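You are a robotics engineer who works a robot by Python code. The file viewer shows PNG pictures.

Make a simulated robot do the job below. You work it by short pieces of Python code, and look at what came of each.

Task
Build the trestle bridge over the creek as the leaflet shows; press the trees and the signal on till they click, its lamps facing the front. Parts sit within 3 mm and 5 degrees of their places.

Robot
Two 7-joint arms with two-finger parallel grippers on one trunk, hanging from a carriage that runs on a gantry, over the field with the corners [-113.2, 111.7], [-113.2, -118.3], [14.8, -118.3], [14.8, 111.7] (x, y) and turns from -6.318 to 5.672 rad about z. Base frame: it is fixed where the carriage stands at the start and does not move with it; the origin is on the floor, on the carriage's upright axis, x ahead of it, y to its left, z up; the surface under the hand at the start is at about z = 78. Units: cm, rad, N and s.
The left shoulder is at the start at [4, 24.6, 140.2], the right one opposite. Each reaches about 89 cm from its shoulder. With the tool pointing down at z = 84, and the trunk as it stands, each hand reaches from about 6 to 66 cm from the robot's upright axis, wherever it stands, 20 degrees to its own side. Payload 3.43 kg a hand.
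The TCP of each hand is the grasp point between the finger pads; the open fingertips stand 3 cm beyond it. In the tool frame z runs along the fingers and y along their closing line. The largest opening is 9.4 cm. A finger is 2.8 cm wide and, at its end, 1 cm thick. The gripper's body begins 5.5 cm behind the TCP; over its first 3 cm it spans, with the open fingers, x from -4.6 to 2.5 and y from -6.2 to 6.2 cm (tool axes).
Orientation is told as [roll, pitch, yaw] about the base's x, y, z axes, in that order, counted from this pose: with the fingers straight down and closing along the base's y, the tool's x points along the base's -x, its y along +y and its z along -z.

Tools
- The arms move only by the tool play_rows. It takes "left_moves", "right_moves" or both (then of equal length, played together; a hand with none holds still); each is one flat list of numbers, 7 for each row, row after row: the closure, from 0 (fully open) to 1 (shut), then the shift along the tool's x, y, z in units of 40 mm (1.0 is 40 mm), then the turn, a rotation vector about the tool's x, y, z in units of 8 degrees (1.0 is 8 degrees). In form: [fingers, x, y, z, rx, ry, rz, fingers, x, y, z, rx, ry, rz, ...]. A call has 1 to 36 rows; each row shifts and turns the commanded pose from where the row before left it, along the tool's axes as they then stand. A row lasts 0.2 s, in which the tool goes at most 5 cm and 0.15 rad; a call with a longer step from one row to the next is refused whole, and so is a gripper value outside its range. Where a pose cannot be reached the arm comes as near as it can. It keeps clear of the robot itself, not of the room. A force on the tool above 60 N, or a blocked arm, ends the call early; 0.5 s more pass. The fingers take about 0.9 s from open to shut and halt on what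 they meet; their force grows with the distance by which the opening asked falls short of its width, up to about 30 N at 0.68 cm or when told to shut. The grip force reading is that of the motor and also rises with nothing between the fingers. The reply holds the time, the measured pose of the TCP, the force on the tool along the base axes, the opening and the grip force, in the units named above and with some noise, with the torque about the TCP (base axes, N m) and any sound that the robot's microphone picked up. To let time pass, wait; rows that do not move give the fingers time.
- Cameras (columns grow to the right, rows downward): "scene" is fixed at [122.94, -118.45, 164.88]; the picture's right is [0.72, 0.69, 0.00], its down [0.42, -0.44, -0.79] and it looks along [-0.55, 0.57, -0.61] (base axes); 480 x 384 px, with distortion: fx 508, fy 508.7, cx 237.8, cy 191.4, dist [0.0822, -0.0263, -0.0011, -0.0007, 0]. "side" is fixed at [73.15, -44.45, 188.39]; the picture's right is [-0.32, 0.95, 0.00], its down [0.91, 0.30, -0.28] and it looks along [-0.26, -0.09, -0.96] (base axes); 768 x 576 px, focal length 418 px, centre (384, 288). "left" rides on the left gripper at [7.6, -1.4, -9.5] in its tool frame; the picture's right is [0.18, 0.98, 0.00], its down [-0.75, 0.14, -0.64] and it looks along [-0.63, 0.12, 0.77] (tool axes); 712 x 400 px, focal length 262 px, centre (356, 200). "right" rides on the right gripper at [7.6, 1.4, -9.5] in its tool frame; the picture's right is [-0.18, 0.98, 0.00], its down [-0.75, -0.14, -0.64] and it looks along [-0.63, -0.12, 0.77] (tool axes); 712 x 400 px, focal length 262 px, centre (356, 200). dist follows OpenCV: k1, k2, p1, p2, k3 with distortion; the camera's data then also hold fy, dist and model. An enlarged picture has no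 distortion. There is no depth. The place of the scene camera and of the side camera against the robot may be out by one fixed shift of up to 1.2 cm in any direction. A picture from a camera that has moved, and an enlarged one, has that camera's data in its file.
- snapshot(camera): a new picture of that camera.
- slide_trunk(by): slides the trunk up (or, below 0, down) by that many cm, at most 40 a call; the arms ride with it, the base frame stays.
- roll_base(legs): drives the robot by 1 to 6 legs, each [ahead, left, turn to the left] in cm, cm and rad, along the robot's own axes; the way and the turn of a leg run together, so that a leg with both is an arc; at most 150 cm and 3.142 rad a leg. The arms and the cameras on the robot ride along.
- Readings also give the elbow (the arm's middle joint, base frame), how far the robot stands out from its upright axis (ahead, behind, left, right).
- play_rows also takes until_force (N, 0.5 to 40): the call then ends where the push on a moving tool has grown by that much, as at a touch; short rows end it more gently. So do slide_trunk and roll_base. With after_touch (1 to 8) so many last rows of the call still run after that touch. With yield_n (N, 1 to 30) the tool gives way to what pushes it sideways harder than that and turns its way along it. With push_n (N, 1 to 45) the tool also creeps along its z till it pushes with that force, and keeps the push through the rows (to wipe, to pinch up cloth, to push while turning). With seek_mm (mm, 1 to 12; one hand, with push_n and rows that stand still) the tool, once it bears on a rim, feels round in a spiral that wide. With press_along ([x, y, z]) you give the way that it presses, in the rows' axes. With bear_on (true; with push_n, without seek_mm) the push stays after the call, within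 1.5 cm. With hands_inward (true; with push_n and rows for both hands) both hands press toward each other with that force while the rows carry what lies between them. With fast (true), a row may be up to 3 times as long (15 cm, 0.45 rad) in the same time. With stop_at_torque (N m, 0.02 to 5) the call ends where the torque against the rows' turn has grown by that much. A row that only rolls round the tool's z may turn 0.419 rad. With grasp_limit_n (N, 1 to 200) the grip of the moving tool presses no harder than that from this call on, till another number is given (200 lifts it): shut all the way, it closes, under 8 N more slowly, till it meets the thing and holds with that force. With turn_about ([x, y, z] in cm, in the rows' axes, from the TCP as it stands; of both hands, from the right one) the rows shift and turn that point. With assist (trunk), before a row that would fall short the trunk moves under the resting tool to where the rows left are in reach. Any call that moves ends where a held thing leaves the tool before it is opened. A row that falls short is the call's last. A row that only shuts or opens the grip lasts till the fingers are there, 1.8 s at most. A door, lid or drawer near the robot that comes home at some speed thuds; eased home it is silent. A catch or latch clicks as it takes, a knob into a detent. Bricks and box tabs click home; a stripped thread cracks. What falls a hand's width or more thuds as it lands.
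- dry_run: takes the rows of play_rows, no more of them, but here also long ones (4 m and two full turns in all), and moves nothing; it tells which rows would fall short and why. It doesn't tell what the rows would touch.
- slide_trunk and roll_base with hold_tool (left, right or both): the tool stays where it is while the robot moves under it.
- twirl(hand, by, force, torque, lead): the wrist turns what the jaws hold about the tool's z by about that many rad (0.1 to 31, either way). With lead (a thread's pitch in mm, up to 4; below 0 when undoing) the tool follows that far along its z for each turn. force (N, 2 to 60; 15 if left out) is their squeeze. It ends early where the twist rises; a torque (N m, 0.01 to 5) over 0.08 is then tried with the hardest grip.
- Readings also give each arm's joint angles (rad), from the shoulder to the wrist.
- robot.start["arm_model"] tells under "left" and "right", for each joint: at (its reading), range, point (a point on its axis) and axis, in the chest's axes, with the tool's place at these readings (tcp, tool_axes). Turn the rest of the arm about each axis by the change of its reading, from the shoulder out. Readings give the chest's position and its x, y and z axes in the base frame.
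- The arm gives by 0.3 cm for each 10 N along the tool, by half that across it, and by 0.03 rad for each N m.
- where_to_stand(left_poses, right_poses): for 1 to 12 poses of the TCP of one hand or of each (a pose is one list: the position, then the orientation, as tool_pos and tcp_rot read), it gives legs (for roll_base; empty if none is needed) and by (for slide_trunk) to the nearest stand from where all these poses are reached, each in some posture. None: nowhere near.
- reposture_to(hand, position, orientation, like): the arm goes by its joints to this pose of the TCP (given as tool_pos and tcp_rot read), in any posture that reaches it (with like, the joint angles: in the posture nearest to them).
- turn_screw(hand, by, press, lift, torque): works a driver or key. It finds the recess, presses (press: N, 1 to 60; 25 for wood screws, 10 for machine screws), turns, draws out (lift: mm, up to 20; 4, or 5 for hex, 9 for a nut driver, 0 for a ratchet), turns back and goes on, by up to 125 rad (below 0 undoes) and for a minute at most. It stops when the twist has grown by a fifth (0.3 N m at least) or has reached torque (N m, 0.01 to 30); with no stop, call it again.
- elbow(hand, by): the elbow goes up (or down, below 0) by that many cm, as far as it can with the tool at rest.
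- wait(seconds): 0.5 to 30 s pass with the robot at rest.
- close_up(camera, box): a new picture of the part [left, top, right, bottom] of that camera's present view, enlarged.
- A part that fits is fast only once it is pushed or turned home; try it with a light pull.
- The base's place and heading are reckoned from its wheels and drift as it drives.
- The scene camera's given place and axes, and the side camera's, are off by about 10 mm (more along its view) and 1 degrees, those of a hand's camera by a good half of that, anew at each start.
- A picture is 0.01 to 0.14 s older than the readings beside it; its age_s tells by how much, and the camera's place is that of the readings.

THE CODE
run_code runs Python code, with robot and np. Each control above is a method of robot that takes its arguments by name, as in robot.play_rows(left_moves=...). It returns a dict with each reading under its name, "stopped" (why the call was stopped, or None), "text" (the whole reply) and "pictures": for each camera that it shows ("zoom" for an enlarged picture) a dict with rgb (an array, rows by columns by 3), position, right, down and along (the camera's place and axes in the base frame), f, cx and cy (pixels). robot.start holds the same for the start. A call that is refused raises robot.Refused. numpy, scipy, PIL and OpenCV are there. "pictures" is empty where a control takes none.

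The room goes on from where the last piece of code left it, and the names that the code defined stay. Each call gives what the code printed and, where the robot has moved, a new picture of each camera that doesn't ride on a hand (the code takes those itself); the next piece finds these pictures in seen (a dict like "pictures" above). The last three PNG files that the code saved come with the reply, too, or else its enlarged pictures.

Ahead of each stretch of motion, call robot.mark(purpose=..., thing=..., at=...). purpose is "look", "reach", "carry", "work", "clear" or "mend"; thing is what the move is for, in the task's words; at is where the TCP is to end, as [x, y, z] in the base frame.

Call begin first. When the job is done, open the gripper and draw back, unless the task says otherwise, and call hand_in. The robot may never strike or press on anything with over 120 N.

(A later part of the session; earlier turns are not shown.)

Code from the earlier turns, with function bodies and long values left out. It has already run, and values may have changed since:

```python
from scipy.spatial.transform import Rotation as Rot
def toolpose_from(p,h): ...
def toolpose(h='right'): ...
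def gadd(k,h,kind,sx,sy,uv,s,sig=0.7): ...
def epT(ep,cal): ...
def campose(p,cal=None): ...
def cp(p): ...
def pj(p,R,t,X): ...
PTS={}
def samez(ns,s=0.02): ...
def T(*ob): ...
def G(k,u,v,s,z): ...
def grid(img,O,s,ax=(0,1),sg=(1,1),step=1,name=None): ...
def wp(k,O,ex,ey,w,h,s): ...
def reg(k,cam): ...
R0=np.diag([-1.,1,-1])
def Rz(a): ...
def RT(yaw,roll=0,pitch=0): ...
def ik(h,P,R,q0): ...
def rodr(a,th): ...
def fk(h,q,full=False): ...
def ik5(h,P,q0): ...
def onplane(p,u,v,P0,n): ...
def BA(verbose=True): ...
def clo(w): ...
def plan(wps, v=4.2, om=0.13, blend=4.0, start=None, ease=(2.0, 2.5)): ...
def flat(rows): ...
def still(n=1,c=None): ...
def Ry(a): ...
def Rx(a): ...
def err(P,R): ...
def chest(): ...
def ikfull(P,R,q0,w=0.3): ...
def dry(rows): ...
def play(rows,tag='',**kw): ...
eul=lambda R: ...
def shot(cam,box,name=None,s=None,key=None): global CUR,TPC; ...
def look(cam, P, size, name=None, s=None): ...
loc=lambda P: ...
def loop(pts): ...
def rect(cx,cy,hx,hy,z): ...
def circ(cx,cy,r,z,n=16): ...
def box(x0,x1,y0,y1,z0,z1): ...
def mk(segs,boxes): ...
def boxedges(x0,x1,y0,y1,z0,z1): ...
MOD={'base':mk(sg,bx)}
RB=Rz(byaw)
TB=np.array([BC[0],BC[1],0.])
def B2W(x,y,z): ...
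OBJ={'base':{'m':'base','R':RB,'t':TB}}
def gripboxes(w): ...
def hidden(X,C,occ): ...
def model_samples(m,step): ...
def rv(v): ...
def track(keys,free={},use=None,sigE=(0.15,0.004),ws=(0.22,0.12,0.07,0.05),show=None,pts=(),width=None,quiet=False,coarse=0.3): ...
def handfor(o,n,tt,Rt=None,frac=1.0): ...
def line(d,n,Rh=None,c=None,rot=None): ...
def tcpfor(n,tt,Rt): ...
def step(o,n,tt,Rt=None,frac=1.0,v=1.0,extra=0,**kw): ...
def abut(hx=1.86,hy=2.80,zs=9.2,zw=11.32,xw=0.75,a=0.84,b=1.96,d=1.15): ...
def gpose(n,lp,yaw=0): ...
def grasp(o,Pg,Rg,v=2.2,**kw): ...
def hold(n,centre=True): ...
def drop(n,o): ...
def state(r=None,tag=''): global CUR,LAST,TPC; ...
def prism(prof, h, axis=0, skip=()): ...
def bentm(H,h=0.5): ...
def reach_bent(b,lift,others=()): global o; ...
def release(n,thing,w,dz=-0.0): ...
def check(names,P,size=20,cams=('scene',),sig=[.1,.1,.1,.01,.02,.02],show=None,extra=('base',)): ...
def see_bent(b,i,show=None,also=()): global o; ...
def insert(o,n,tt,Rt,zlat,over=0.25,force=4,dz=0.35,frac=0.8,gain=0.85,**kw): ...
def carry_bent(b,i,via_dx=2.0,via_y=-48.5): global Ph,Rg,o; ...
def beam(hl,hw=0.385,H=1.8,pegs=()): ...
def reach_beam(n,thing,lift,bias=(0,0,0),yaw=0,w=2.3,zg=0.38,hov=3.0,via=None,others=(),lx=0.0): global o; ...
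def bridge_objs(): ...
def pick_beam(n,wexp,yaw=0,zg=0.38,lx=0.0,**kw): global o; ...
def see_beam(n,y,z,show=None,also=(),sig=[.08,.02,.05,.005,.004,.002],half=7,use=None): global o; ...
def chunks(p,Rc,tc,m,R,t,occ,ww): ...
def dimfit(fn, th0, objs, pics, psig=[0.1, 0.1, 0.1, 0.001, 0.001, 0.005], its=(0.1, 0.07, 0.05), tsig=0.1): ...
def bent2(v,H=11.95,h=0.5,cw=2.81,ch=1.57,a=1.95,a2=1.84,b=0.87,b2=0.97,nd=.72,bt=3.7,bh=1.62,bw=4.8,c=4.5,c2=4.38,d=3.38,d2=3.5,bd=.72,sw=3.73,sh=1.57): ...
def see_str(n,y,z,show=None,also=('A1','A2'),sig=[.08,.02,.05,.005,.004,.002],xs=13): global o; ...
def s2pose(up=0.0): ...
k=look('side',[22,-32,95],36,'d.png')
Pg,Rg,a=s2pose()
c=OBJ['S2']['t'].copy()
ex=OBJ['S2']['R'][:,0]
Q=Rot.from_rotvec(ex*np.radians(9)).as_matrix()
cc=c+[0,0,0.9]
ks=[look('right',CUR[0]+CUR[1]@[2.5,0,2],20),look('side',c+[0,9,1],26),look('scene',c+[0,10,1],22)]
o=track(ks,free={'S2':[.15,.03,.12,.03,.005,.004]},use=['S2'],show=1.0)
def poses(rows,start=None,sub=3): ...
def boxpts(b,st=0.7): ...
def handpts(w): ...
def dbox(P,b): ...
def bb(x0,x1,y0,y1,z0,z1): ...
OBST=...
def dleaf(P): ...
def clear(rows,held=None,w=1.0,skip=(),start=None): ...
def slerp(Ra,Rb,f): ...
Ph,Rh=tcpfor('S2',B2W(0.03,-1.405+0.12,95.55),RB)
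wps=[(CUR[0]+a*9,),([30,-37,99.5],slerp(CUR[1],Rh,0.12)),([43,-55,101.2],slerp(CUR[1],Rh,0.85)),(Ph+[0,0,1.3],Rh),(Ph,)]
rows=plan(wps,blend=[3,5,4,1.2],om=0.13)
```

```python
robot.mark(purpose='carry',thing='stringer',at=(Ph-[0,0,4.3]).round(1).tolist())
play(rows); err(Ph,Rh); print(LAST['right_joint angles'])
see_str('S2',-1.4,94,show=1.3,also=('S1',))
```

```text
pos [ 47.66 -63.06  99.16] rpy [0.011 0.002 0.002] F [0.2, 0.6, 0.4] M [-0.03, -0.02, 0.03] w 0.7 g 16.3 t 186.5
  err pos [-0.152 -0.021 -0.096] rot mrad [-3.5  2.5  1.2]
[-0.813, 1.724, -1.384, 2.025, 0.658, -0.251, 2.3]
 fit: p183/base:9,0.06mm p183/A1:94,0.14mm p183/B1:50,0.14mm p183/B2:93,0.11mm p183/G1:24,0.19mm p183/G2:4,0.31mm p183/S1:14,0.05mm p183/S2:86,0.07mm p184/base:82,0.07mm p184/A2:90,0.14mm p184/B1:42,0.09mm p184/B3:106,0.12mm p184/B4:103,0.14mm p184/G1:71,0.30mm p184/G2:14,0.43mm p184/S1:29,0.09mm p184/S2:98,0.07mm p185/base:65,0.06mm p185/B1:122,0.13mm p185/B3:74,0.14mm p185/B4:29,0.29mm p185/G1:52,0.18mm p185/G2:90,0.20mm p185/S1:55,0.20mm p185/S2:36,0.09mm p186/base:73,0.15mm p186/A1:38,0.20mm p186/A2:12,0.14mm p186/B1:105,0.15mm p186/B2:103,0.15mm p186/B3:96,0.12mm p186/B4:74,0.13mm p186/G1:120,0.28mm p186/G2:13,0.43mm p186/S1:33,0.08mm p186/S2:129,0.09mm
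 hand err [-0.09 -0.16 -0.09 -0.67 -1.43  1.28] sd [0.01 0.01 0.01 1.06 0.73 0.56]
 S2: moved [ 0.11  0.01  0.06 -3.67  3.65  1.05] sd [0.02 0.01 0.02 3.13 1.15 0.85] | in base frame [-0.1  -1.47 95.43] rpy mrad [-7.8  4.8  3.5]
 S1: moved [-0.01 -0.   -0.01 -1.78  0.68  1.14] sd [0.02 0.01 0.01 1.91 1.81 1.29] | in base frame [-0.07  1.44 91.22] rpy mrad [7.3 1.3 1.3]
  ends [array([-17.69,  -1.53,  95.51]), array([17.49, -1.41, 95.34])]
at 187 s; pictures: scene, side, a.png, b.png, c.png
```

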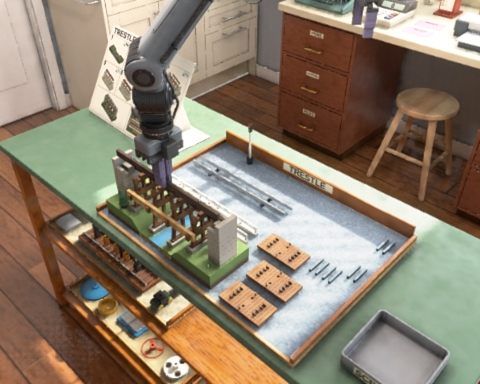

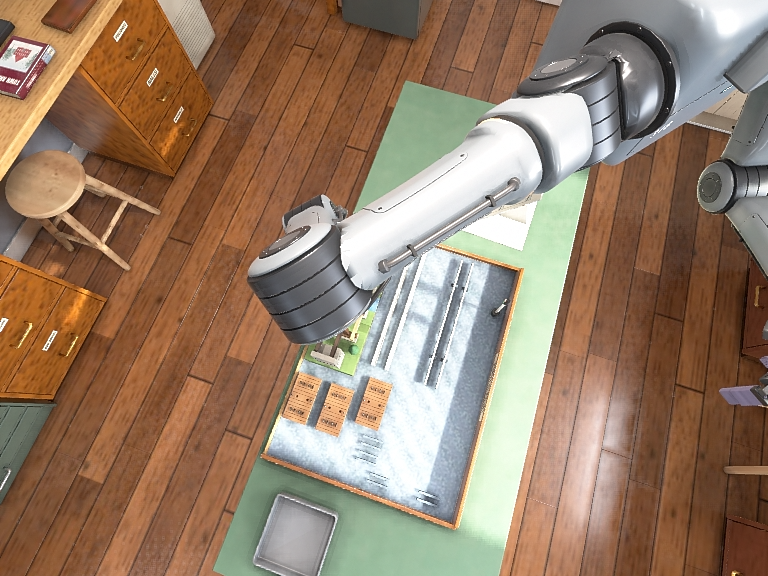

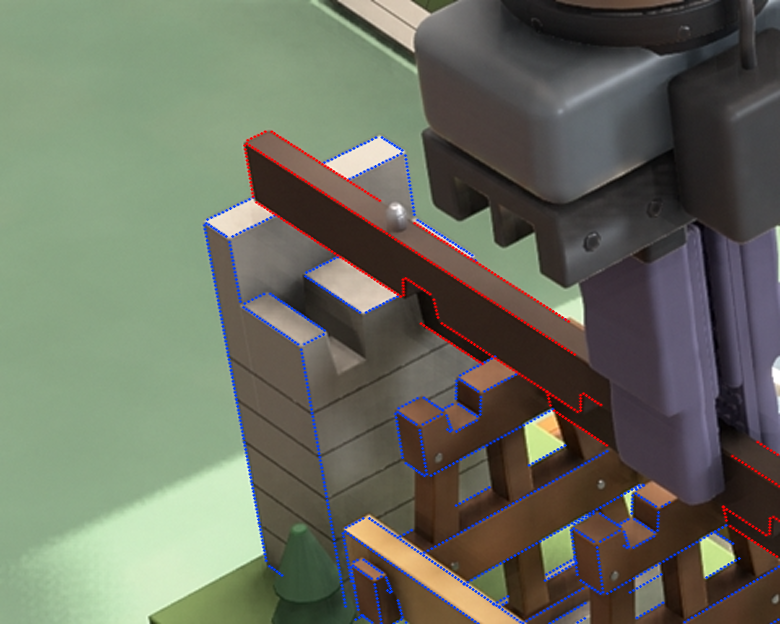

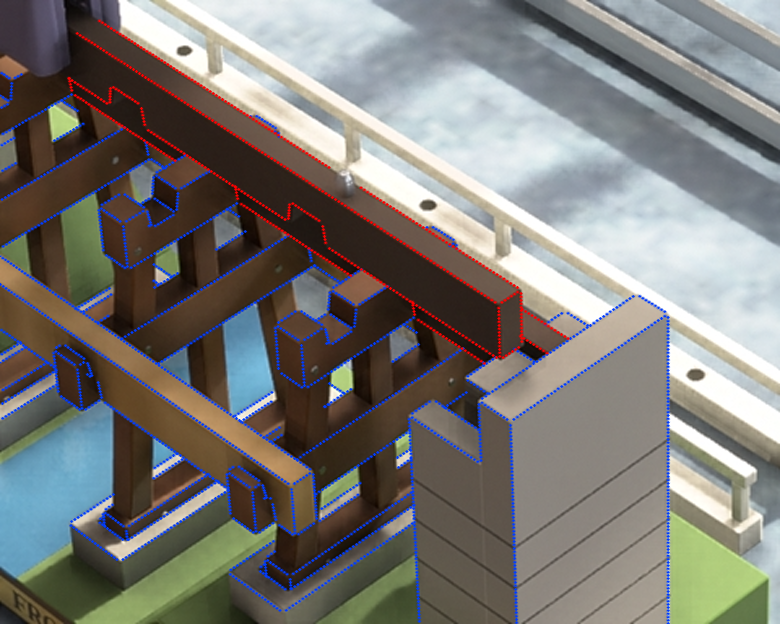

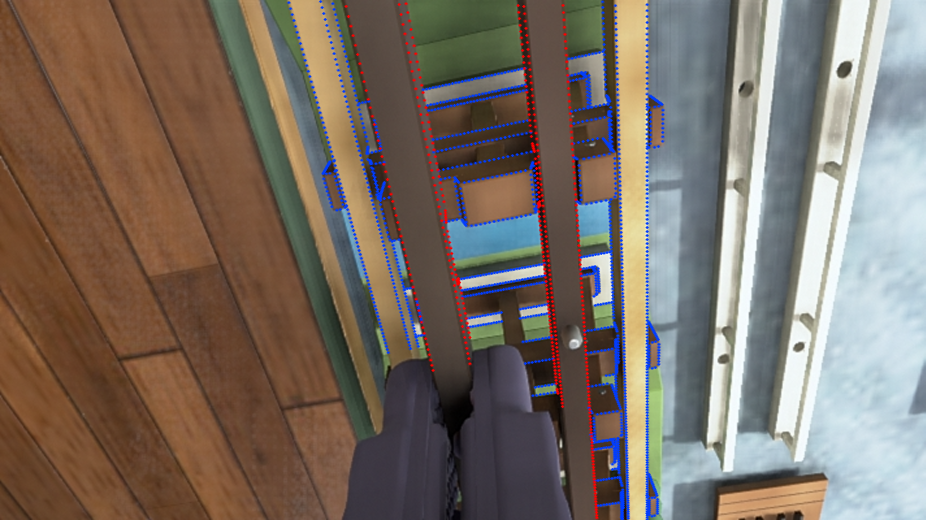

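```python
P,R=handfor(o,'S2',B2W(0.01,-1.42,95.1),RB,0.7)
rows=plan([(P,R)],start=o['hand'],v=1.0,om=0.02,ease=(1,1))+line([0,0,-1.95],5,R)
play(rows,'down',until_force=2)
see_str('S2',-1.4,93,show=1.2,also=())
```

```text
down pos [ 47.62 -63.14  97.14] rpy [ 0.017 -0.005 -0.005] F [-0.5, 0.3, 0.6] M [0.0, -0.02, 0.03] w 0.7 g 15.8 t 188.2
 fit: p187/base:15,0.30mm p187/A1:86,0.13mm p187/B1:35,0.13mm p187/B2:80,0.13mm p187/B3:1,0.11mm p187/G1:36,0.21mm p187/S1:10,0.09mm p187/S2:85,0.11mm p188/base:80,0.07mm p188/A2:91,0.16mm p188/B1:25,0.09mm p188/B3:97,0.13mm p188/B4:98,0.13mm p188/G1:69,0.32mm p188/S1:54,0.13mm p188/S2:91,0.11mm p189/base:72,0.08mm p189/B1:132,0.11mm p189/B3:72,0.16mm p189/B4:22,0.41mm p189/G1:48,0.18mm p189/G2:87,0.20mm p189/S1:59,0.23mm p189/S2:38,0.09mm p190/base:77,0.15mm p190/A1:24,0.29mm p190/A2:14,0.17mm p190/B1:80,0.13mm p190/B2:88,0.16mm p190/B3:87,0.12mm p190/B4:73,0.12mm p190/G1:127,0.26mm p190/S1:40,0.13mm p190/S2:137,0.10mm
 hand err [ 0.   -0.18 -0.18 -0.   -0.68 -0.48] sd [0.01 0.01 0.01 0.86 0.73 0.56]
 S2: moved [ 0.01  0.    0.01 -0.77 -0.86  0.  ] sd [0.02 0.01 0.02 3.11 1.21 0.87] | in base frame [-0.01 -1.54 93.34] rpy mrad [-1.8 -2.4 -5.2]
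  ends [array([-17.6 ,  -1.45,  93.3 ]), array([17.58, -1.63, 93.38])]
at 188 s; pictures: scene, side, a.png, b.png, c.png
```

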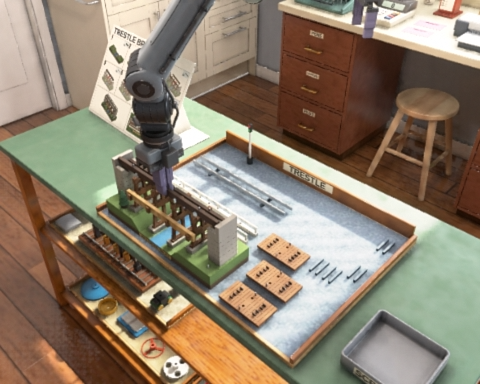

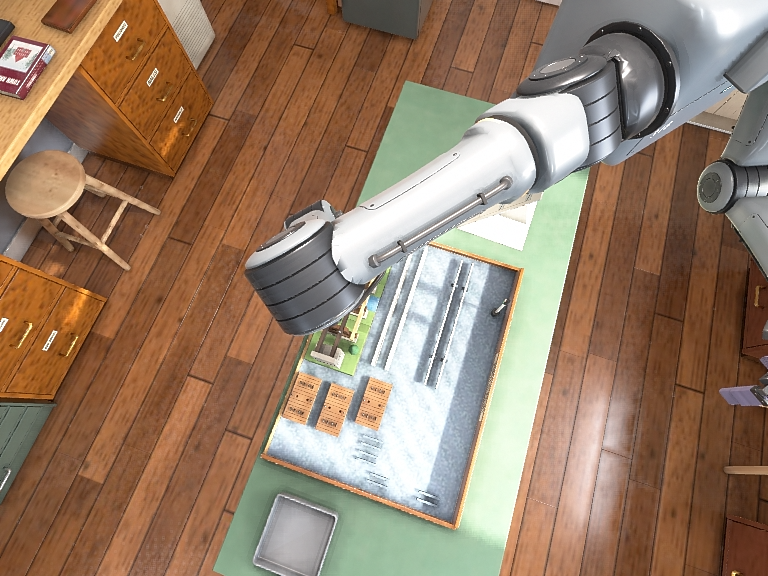

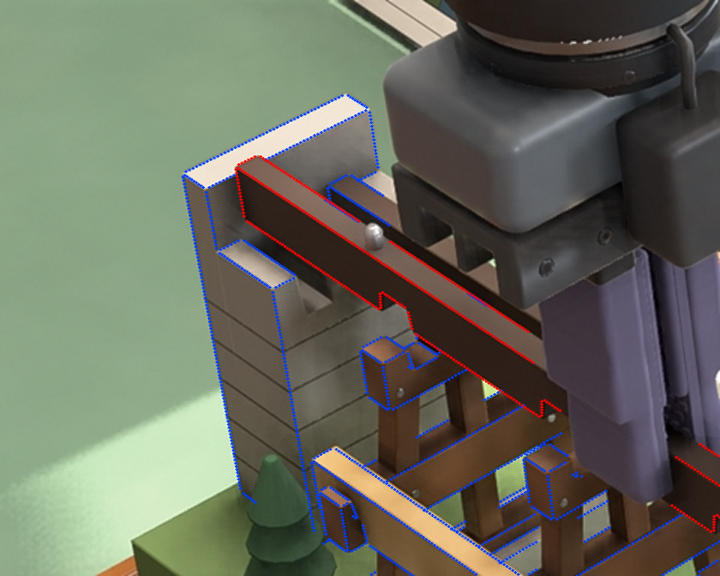

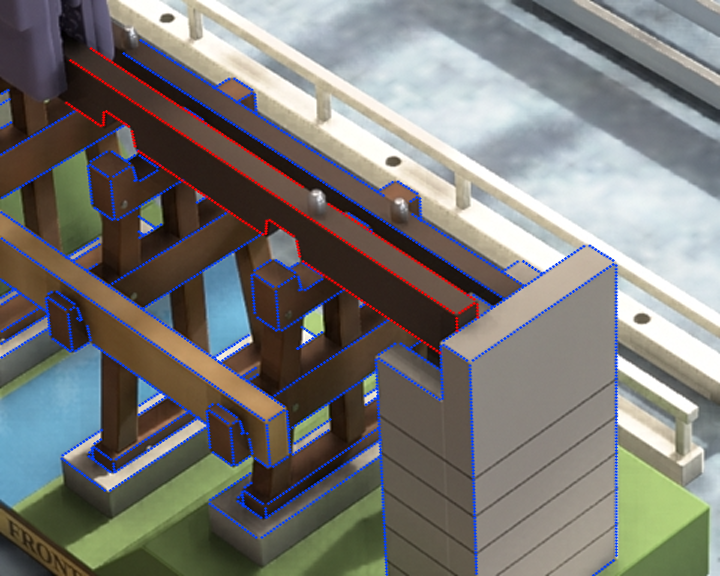

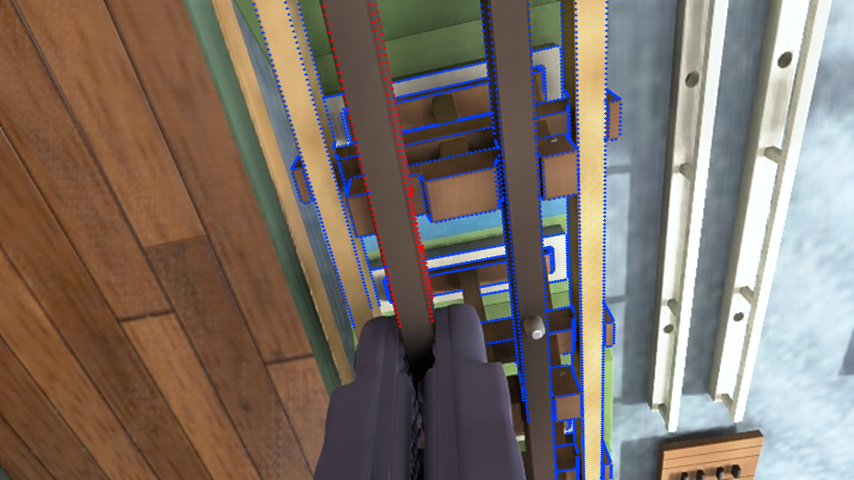

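```python
r=insert(o,'S2',B2W(-0.02,-1.405,91.23),RB,93.0,force=3.5,gain=0.85,frac=0.75)
see_str('S2',-1.4,92.5,show=1.2,also=())
```

```text
aim [-0.02 -1.42]
insert pos [ 47.86 -63.    94.94] rpy [ 0.017 -0.003 -0.002] F [0.3, 0.6, 1.2] M [-0.01, 0.03, 0.06] w 0.7 g 16.1 t 190.3 | stopped in row 7 (right hand): the force on the tool changed by as much as was asked; the commanded pose now l
 fit: p191/base:14,0.16mm p191/A1:97,0.12mm p191/B1:21,0.22mm p191/B2:61,0.20mm p191/B3:3,0.15mm p191/G1:41,0.21mm p191/S1:12,0.11mm p191/S2:58,0.05mm p192/base:79,0.06mm p192/A2:96,0.18mm p192/B1:16,0.08mm p192/B3:94,0.13mm p192/B4:93,0.20mm p192/G1:68,0.28mm p192/G2:11,0.50mm p192/S1:70,0.10mm p192/S2:70,0.07mm p193/base:73,0.11mm p193/B1:134,0.13mm p193/B3:59,0.19mm p193/B4:17,0.18mm p193/G1:45,0.16mm p193/G2:81,0.21mm p193/S1:52,0.24mm p193/S2:37,0.15mm p194/base:82,0.16mm p194/A1:25,0.11mm p194/A2:14,0.22mm p194/B1:64,0.16mm p194/B2:68,0.22mm p194/B3:89,0.14mm p194/B4:76,0.24mm p194/G1:131,0.24mm p194/G2:10,0.53mm p194/S1:59,0.08mm p194/S2:113,0.07mm
 hand err [-0.24 -0.18 -0.09  1.36 -3.8  -0.9 ] sd [0.01 0.01 0.01 0.86 0.75 0.61]
 S2: moved [ 0.03 -0.01  0.    3.53  1.52  0.06] sd [0.05 0.01 0.02 3.17 1.9  1.33] | in base frame [ 0.01 -1.4  91.23] rpy mrad [ 2.9 -2.5 -2.9]
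  ends [array([-17.58,  -1.35,  91.18]), array([17.6 , -1.45, 91.27])]
at 190 s; pictures: scene, side, a.png, b.png, c.png
```

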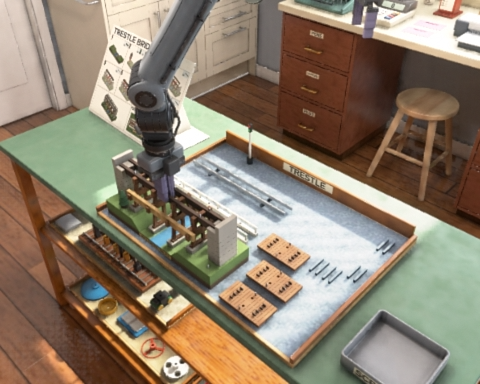

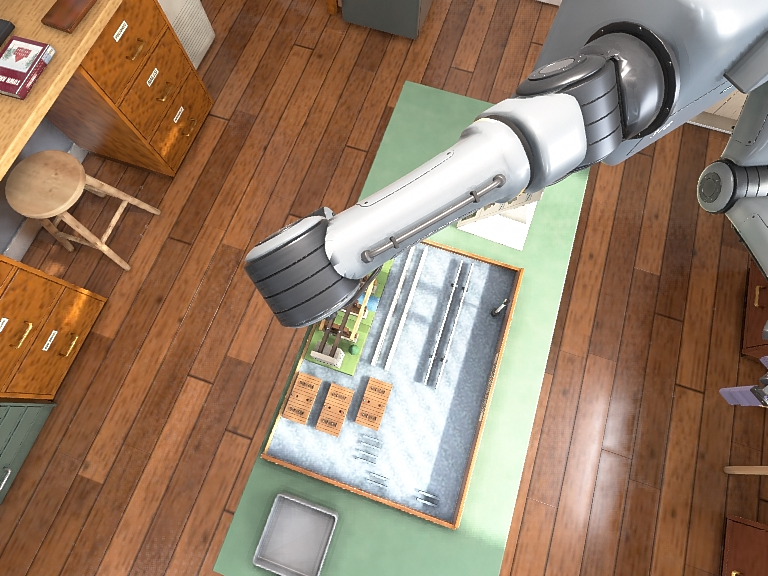

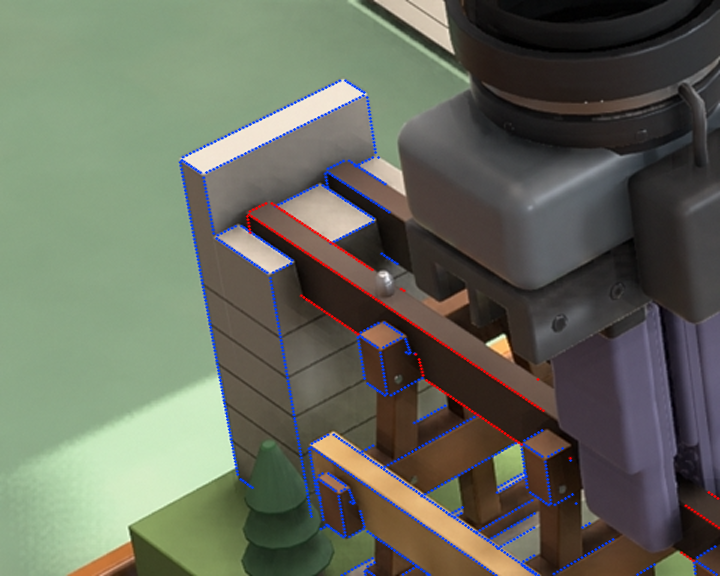

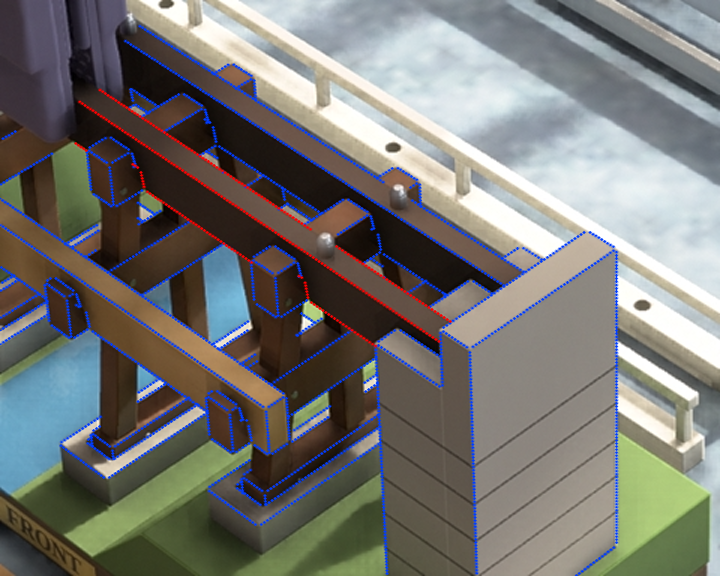

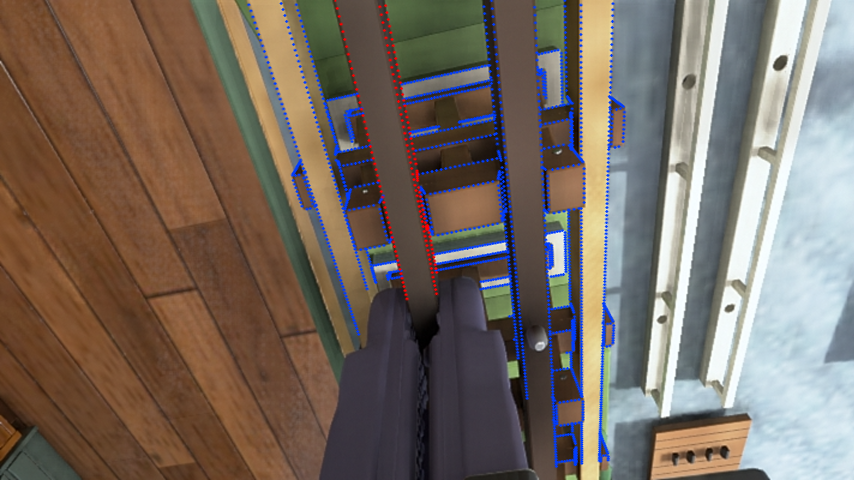

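```python
KD=[look('side',[74,-57,80.4],30,'a.png'),look('scene',[75,-61,80.4],22,'b.png'),look('scene',[72,-50,80.4],22,'c.png')]; print(KD)
print({k:np.round(v,2) if not isinstance(v,tuple) else v for k,v in PTS.items() if k[0]=='D'})
```

```text
['p195', 'p196', 'p197']
{'D10': array([ 70.19, -68.52,  80.4 ]), 'D11': array([ 70.17, -62.44,  80.41]), 'D12': array([ 81.69, -62.45,  80.37]), 'D13': array([ 81.71, -68.5 ,  80.41]), 'D20': array([ 70.17, -59.88,  80.41]), 'D21': array([ 70.16, -53.84,  80.42]), 'D22': array([ 81.69, -53.85,  80.41]), 'D23': array([ 81.71, -59.87,  80.41]), 'D30': array([ 65.73, -51.25,  80.41]), 'D31': array([ 65.72, -45.27,  80.42]), 'D32': array([ 77.26, -45.25,  80.41]), 'D33': array([ 77.27, -51.23,  80.41])}
at 190 s; pictures: a.png, b.png, c.png
```

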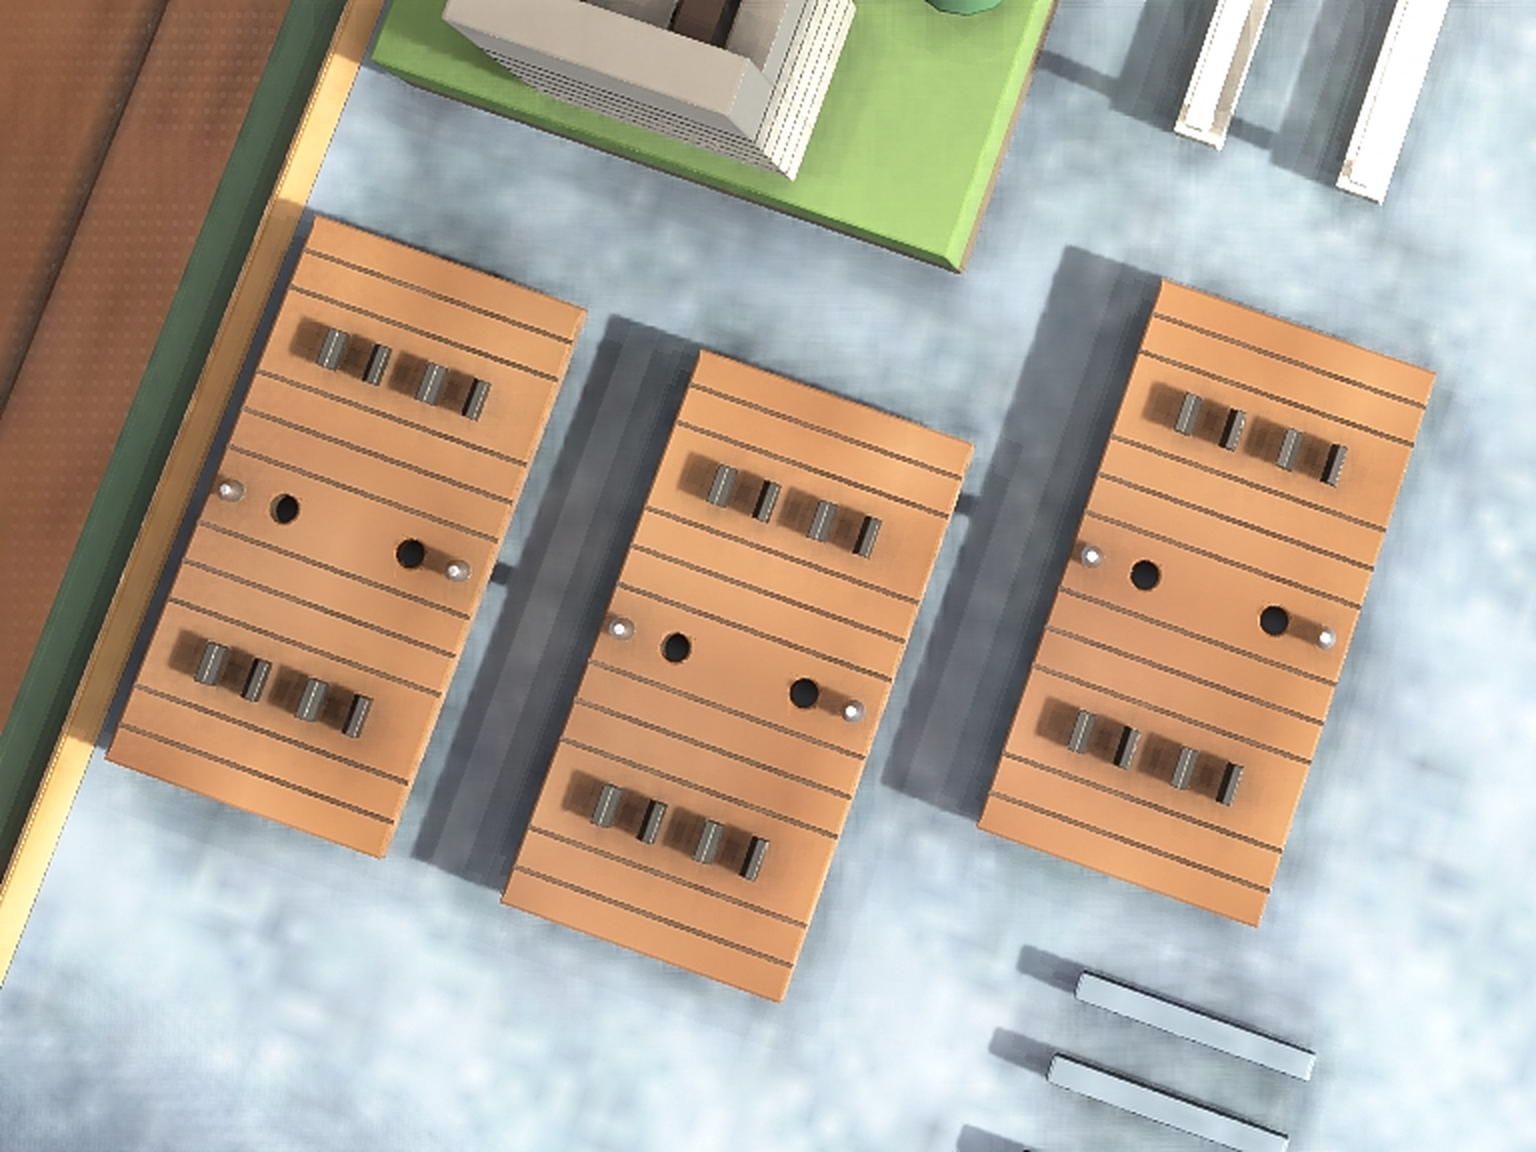

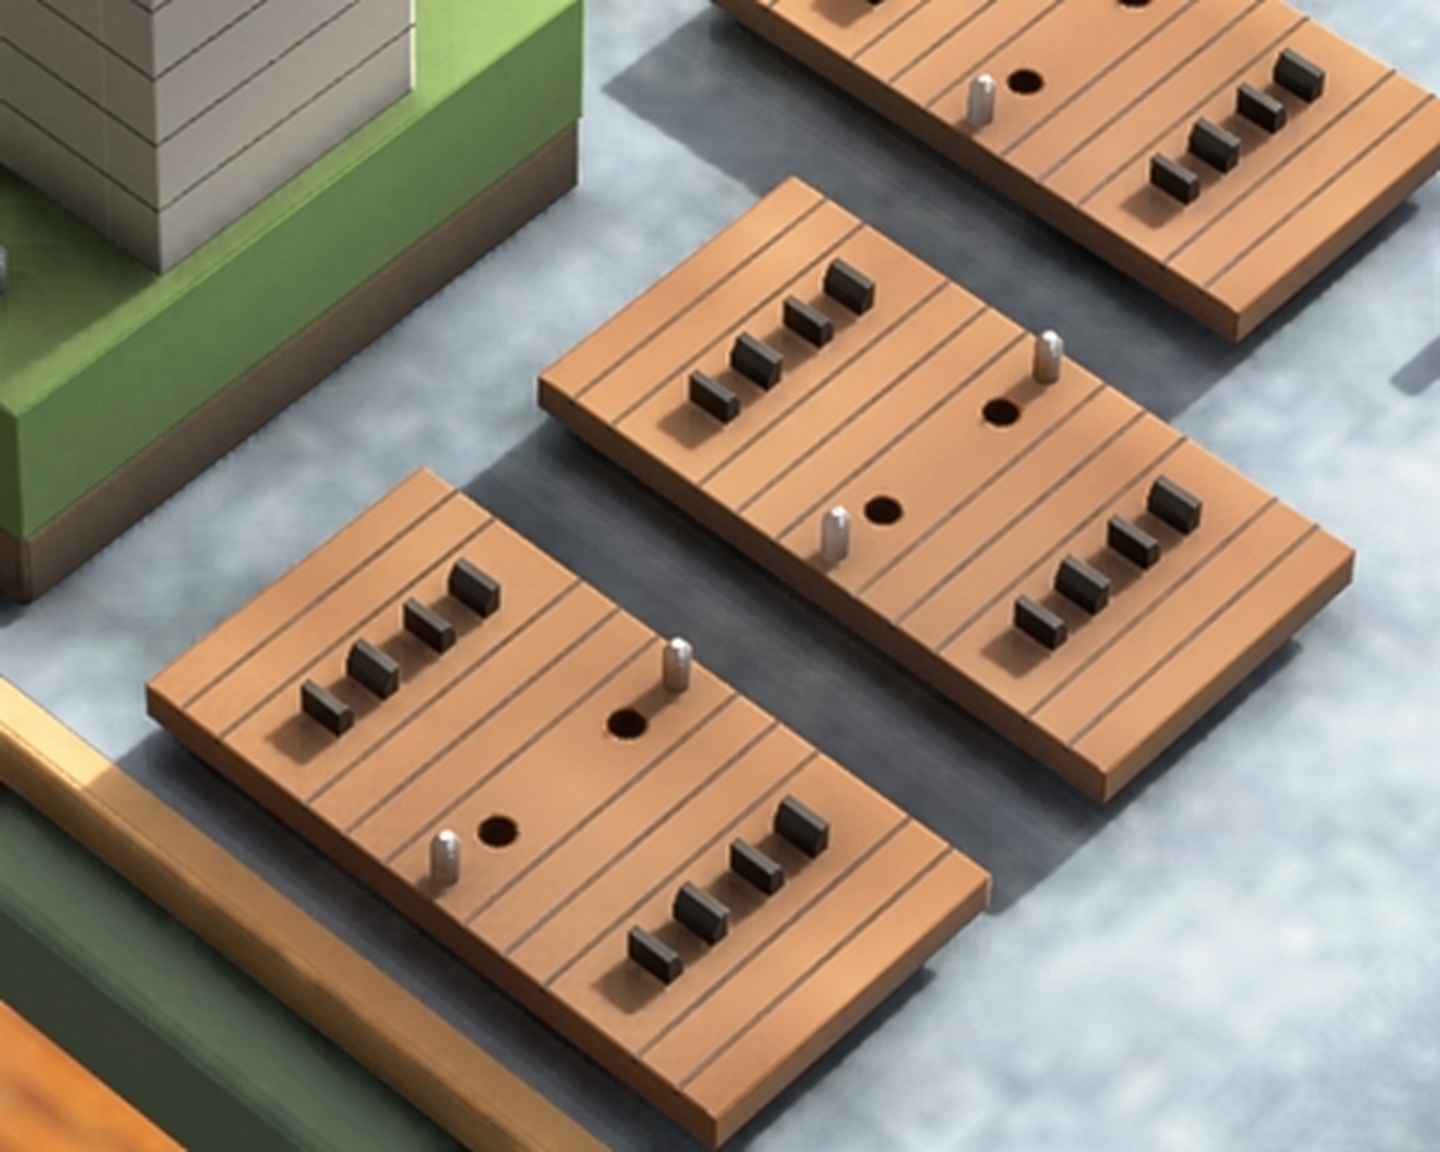

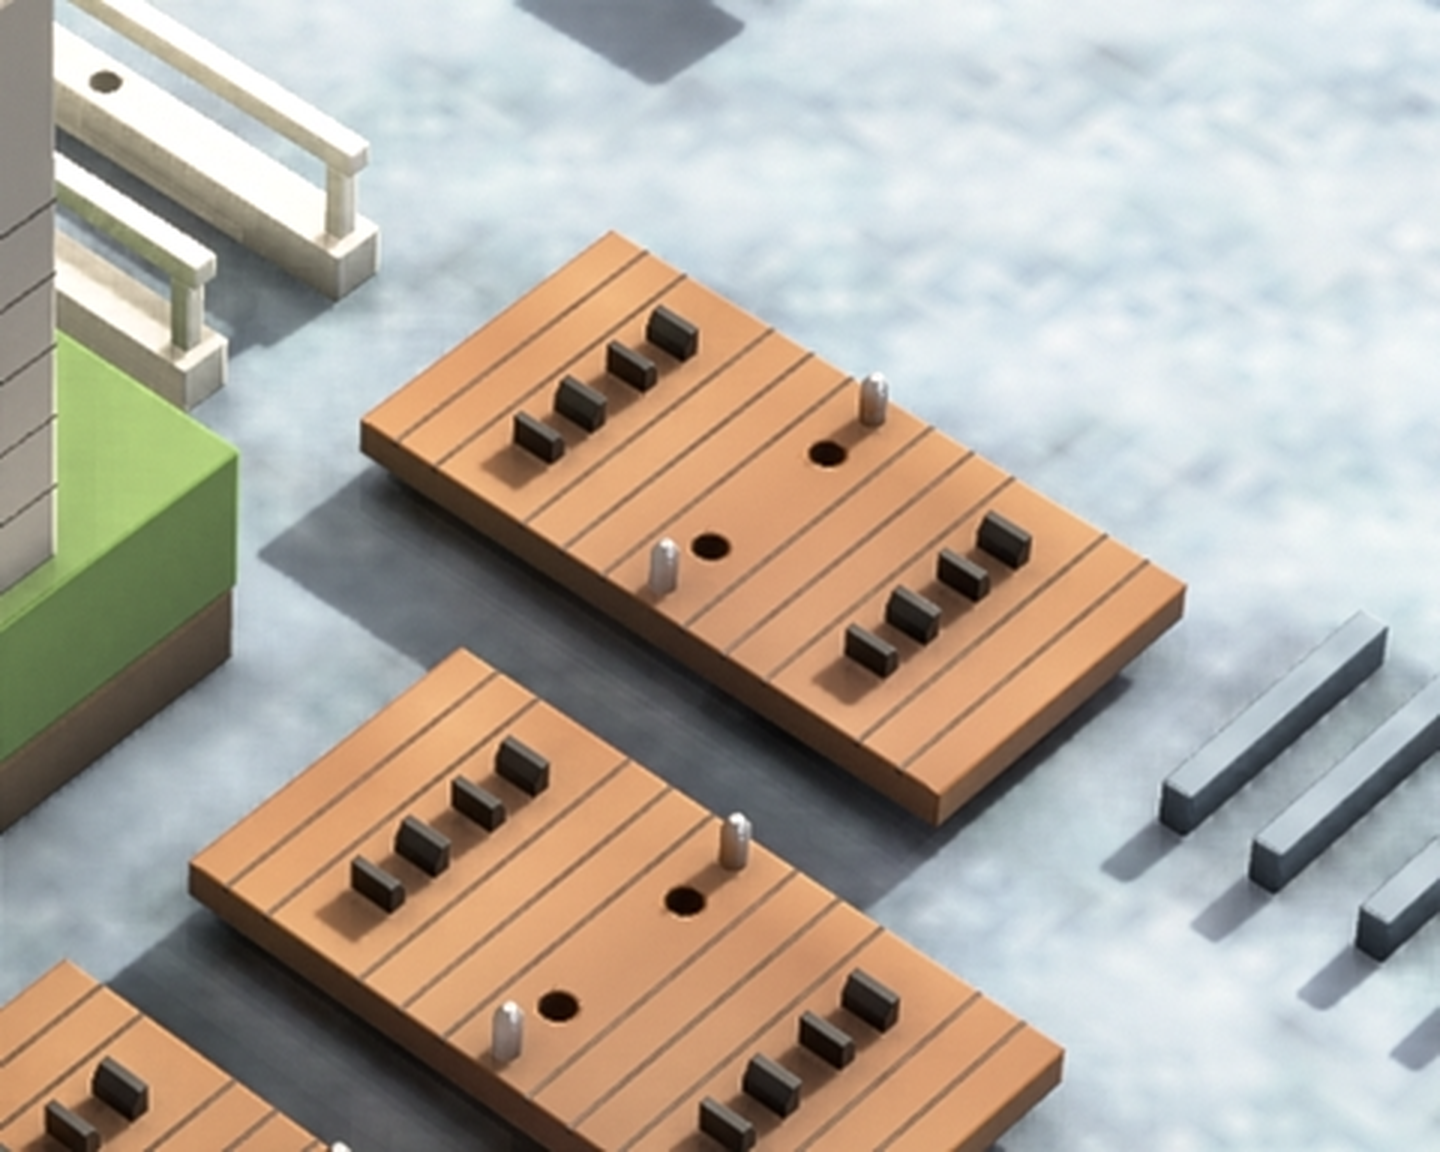

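```python
def deck(v=None,L=5.77,W=3.02,H=0.7,r=0.31,hy=1.405):
    s=boxedges(-L,L,-W,W,0,H)+circ(0,hy,r,H,12)+circ(0,-hy,r,H,12)
    bs=[box(-L,L,-W,W,0,H)]+[box(-.22,.22,y-.22,y+.22,H,H+0.95) for y in (-2.51,2.51)]+[box(x-.42,x+.42,y-.18,y+.18,H,H+.6) for x in (-3.3,3.3) for y in (-1.6,-.6,.6,1.6)]
    return mk(s,bs)
DP={f'D{i}':np.mean([PTS[f'D{i}{j}'] for j in range(4)],0)-[0,0,0.7] for i in (1,2,3)}
thD=dimfit(deck,dict(L=5.77,W=3.02,H=0.7,r=0.31,hy=1.405),{n:('d',np.eye(3),p) for n,p in DP.items()},[(k,['D1','D2','D3'],1.0) for k in KD])
MOD['deck']=deck(**thD)
for n,p in DP.items(): OBJ[n]={'m':'deck','R':np.eye(3),'t':p+[0,0,0.7-thD['H']]}
o_=track(KD,free={n:[.1,.1,.1,.002,.002,.005] for n in DP},use=list(DP),show=1.5)
for z in (79.4,79.7,80.0,80.3):
    print(z,'lip inner top',G('p195',75,765,2,z),G('p196',100,755,3,z),'outer',G('p195',48,765,2,z),G('p196',100,805,3,z))
```

```text
cost/n 0.1534315375662523
cost/n 0.10124948200402974
cost/n 0.09142267634749314
{'L': 5.765, 'W': 2.999, 'H': 0.734, 'r': 0.304, 'hy': 1.402}
{'D1': array([ 75.94, -65.52,  79.71]), 'D2': array([ 75.93, -56.89,  79.72]), 'D3': array([ 71.5 , -48.25,  79.71])}
 fit: p195/D1:120,0.10mm p195/D2:121,0.09mm p195/D3:112,0.08mm p196/D1:120,0.10mm p196/D2:120,0.09mm p196/D3:73,0.05mm p197/D1:11,0.13mm p197/D2:92,0.08mm p197/D3:120,0.05mm
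 hand err [0. 0. 0. 0. 0. 0.] sd [0.15 0.15 0.15 4.   4.   4.  ]
 D1: moved [ 0.   -0.04  0.05  1.49  0.1   0.82] sd [0.01 0.   0.01 1.68 1.43 1.09] | in base frame [28.27 -3.84 79.71] rpy mrad [ 1.5  0.1 -0.6]
 D2: moved [ 0.   -0.02  0.04  1.44 -0.03  0.67] sd [0.   0.   0.01 1.54 1.29 1.05] | in base frame [28.27  4.79 79.72] rpy mrad [ 1.4 -0.  -0.7]
 D3: moved [ 0.   -0.01  0.03 -1.18 -0.06  1.47] sd [0.01 0.   0.01 1.55 1.29 1.05] | in base frame [23.85 13.43 79.71] rpy mrad [-1.2 -0.1  0.1]
79.4 lip inner top [ 82.07 -69.31  79.4 ] [ 70.04 -69.38  79.4 ] outer [ 82.25 -69.83  79.4 ] [ 70.73 -70.05  79.4 ]
79.7 lip inner top [ 82.05 -69.24  79.7 ] [ 70.23 -69.55  79.7 ] outer [ 82.22 -69.76  79.7 ] [ 70.92 -70.21  79.7 ]
80.0 lip inner top [ 82.02 -69.17  80.  ] [ 70.42 -69.72  80.  ] outer [ 82.2  -69.69  80.  ] [ 71.1  -70.38  80.  ]
80.3 lip inner top [ 81.99 -69.1   80.3 ] [ 70.61 -69.89  80.3 ] outer [ 82.17 -69.62  80.3 ] [ 71.29 -70.55  80.3 ]
at 190 s; pictures: a.png, b.png, c.png
```

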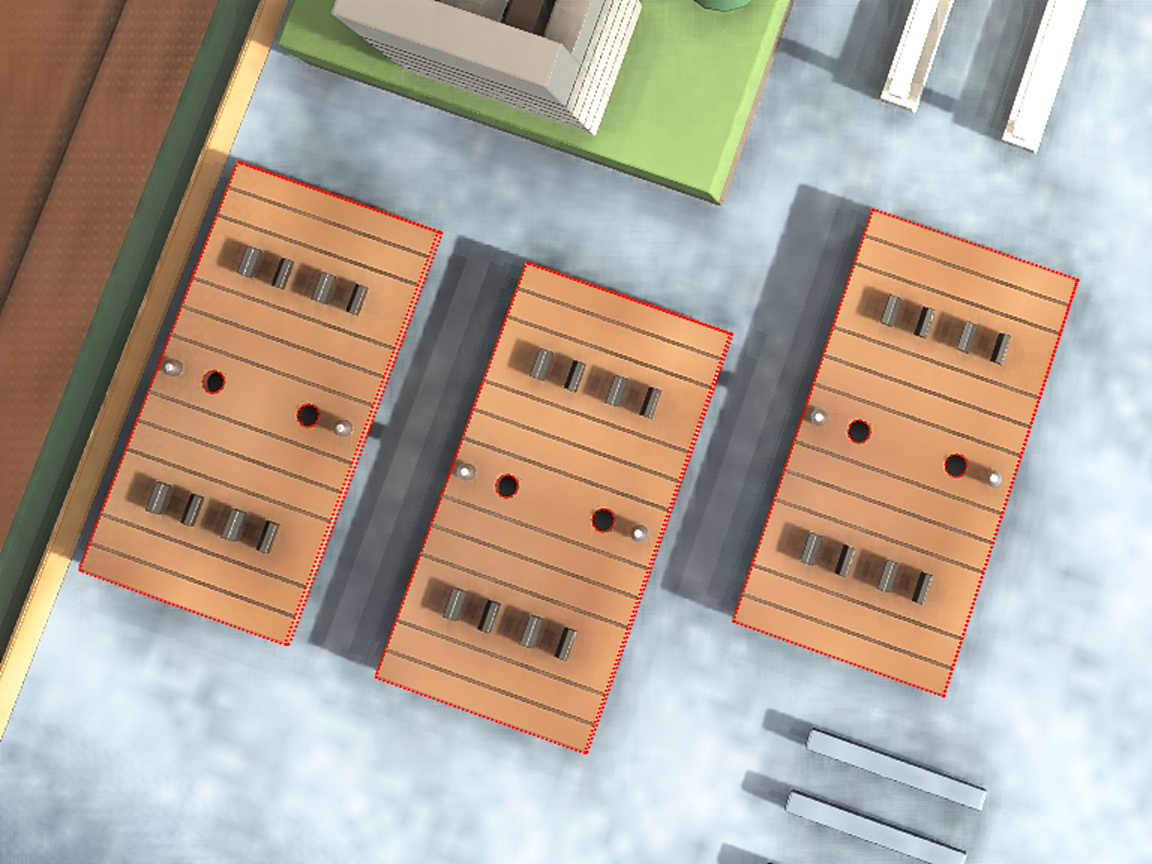

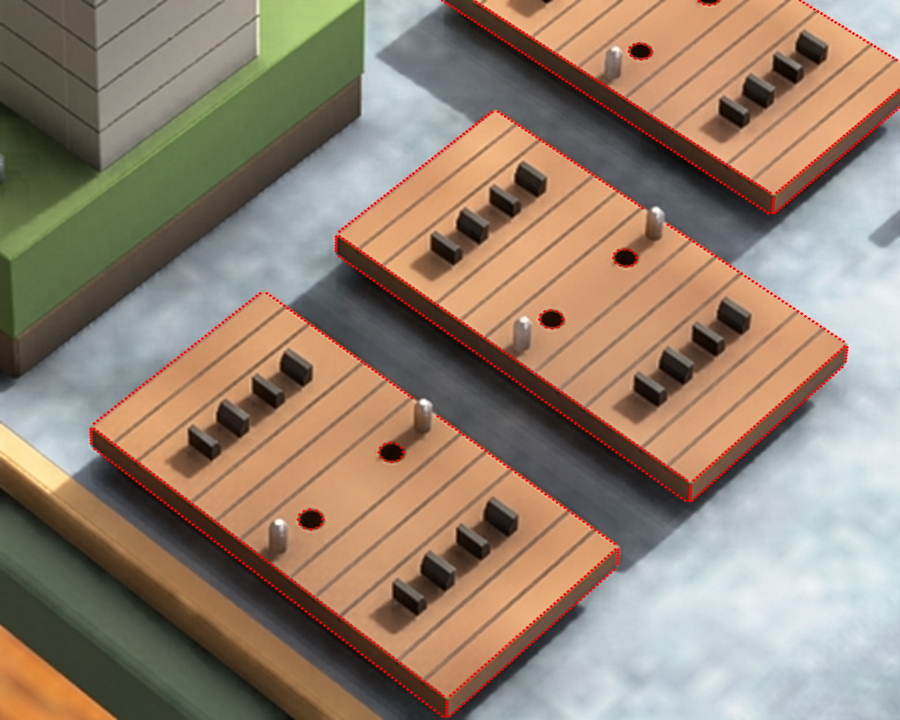

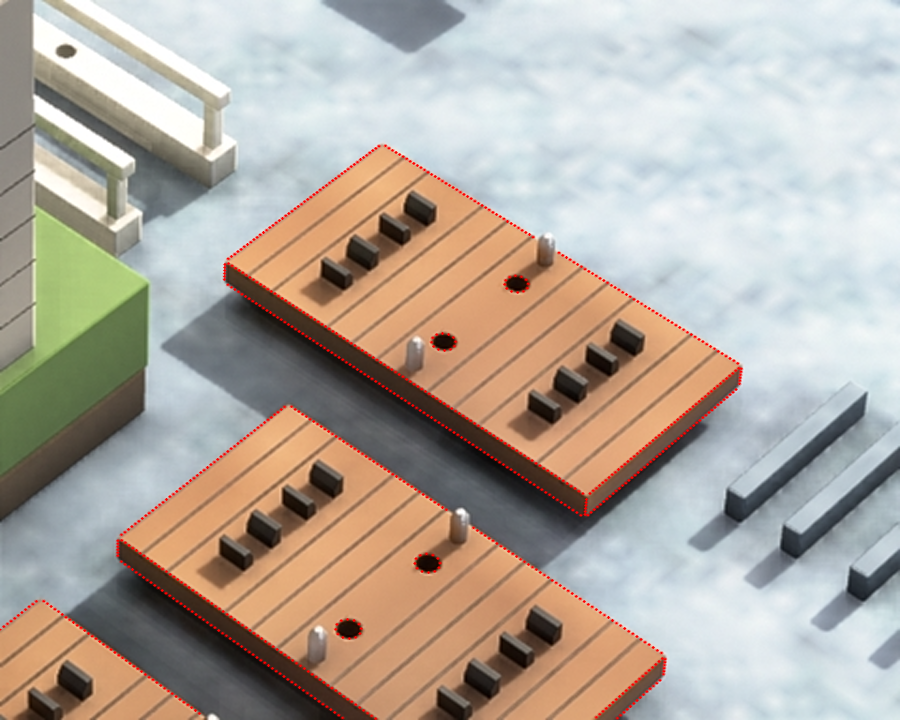

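```python
release('S2','stringer',1.9)
def reach_deck(n,lift,via,lx=0.0,zt=-0.2,w=7.3,hov=2.6,others=()):
    global o
    Pg,Rg=gpose(n,[lx,0,zt+3.0]); Ph=Pg+[0,0,hov]
    robot.mark(purpose='reach',thing='deck panel',at=Pg.round(1).tolist())
    rows=plan([(CUR[0]+[0,0,lift],),(via,),(Ph+[0,0,4.5],Rg,clo(w)),(Ph,)],blend=[1.5,5,2.2],om=0.145); print(len(rows))
    clear(rows,w=w,skip=('caps','braces'),start=CUR)
    return rows,Ph,Rg
def see_deck_tray(n,others=()):
    global o
    c=OBJ[n]['t']; ks=[look('right',c+[-1.5,0,0.7],20),look('scene',c+[0,0,1],22)]
    o=track(ks,free={n:[.02,.02,.01,0,0,.002]},use=[n,*others],show=1.3)
rows,Ph,Rg=reach_deck('D3',5.0,[62,-52.5,98.5])
play(rows); err(Ph,Rg); print(LAST['right_joint angles'])
see_deck_tray('D3',['D2']); print(o['hand'][0],Ph)
```

```text
open pos [ 47.75 -63.14  94.9 ] rpy [ 0.015 -0.004 -0.004] F [0.1, -0.2, 0.9] M [0.05, -0.01, -0.02] w 1.91 g 0.1 t 191.1
12
hand {'A2': (1.4, 6.3), 'tree2': (3.8, 8.0)}
 pos [ 71.46 -48.03  85.15] rpy [0.005 0.003 0.003] F [-0.1, 0.2, 1.3] M [-0.01, -0.04, -0.01] w 7.23 g 0.1 t 193.9
  err pos [-0.042  0.217  0.041] rot mrad [5.3 2.9 1.9]
[-0.396, 1.304, -0.602, 1.384, -0.543, -0.08, 2.257]
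 fit: p198/D3:98,0.05mm p198/D2:33,0.08mm p199/D3:99,0.07mm p199/D2:74,0.11mm
 hand err [-0.03 -0.09 -0.04  0.39  1.68  0.45] sd [0.01 0.02 0.02 2.2  2.7  1.29]
 D3: moved [-0.   0.  -0.  -0.  -0.  -0.2] sd [0.01 0.01 0.01 0.   0.   1.21] | in base frame [23.85 13.43 79.71] rpy mrad [-1.2 -0.1 -0.1]
[ 71.424 -48.119  85.109] [ 71.499 -48.251  85.109]
at 194 s; pictures: scene, side, a.png, b.png
```

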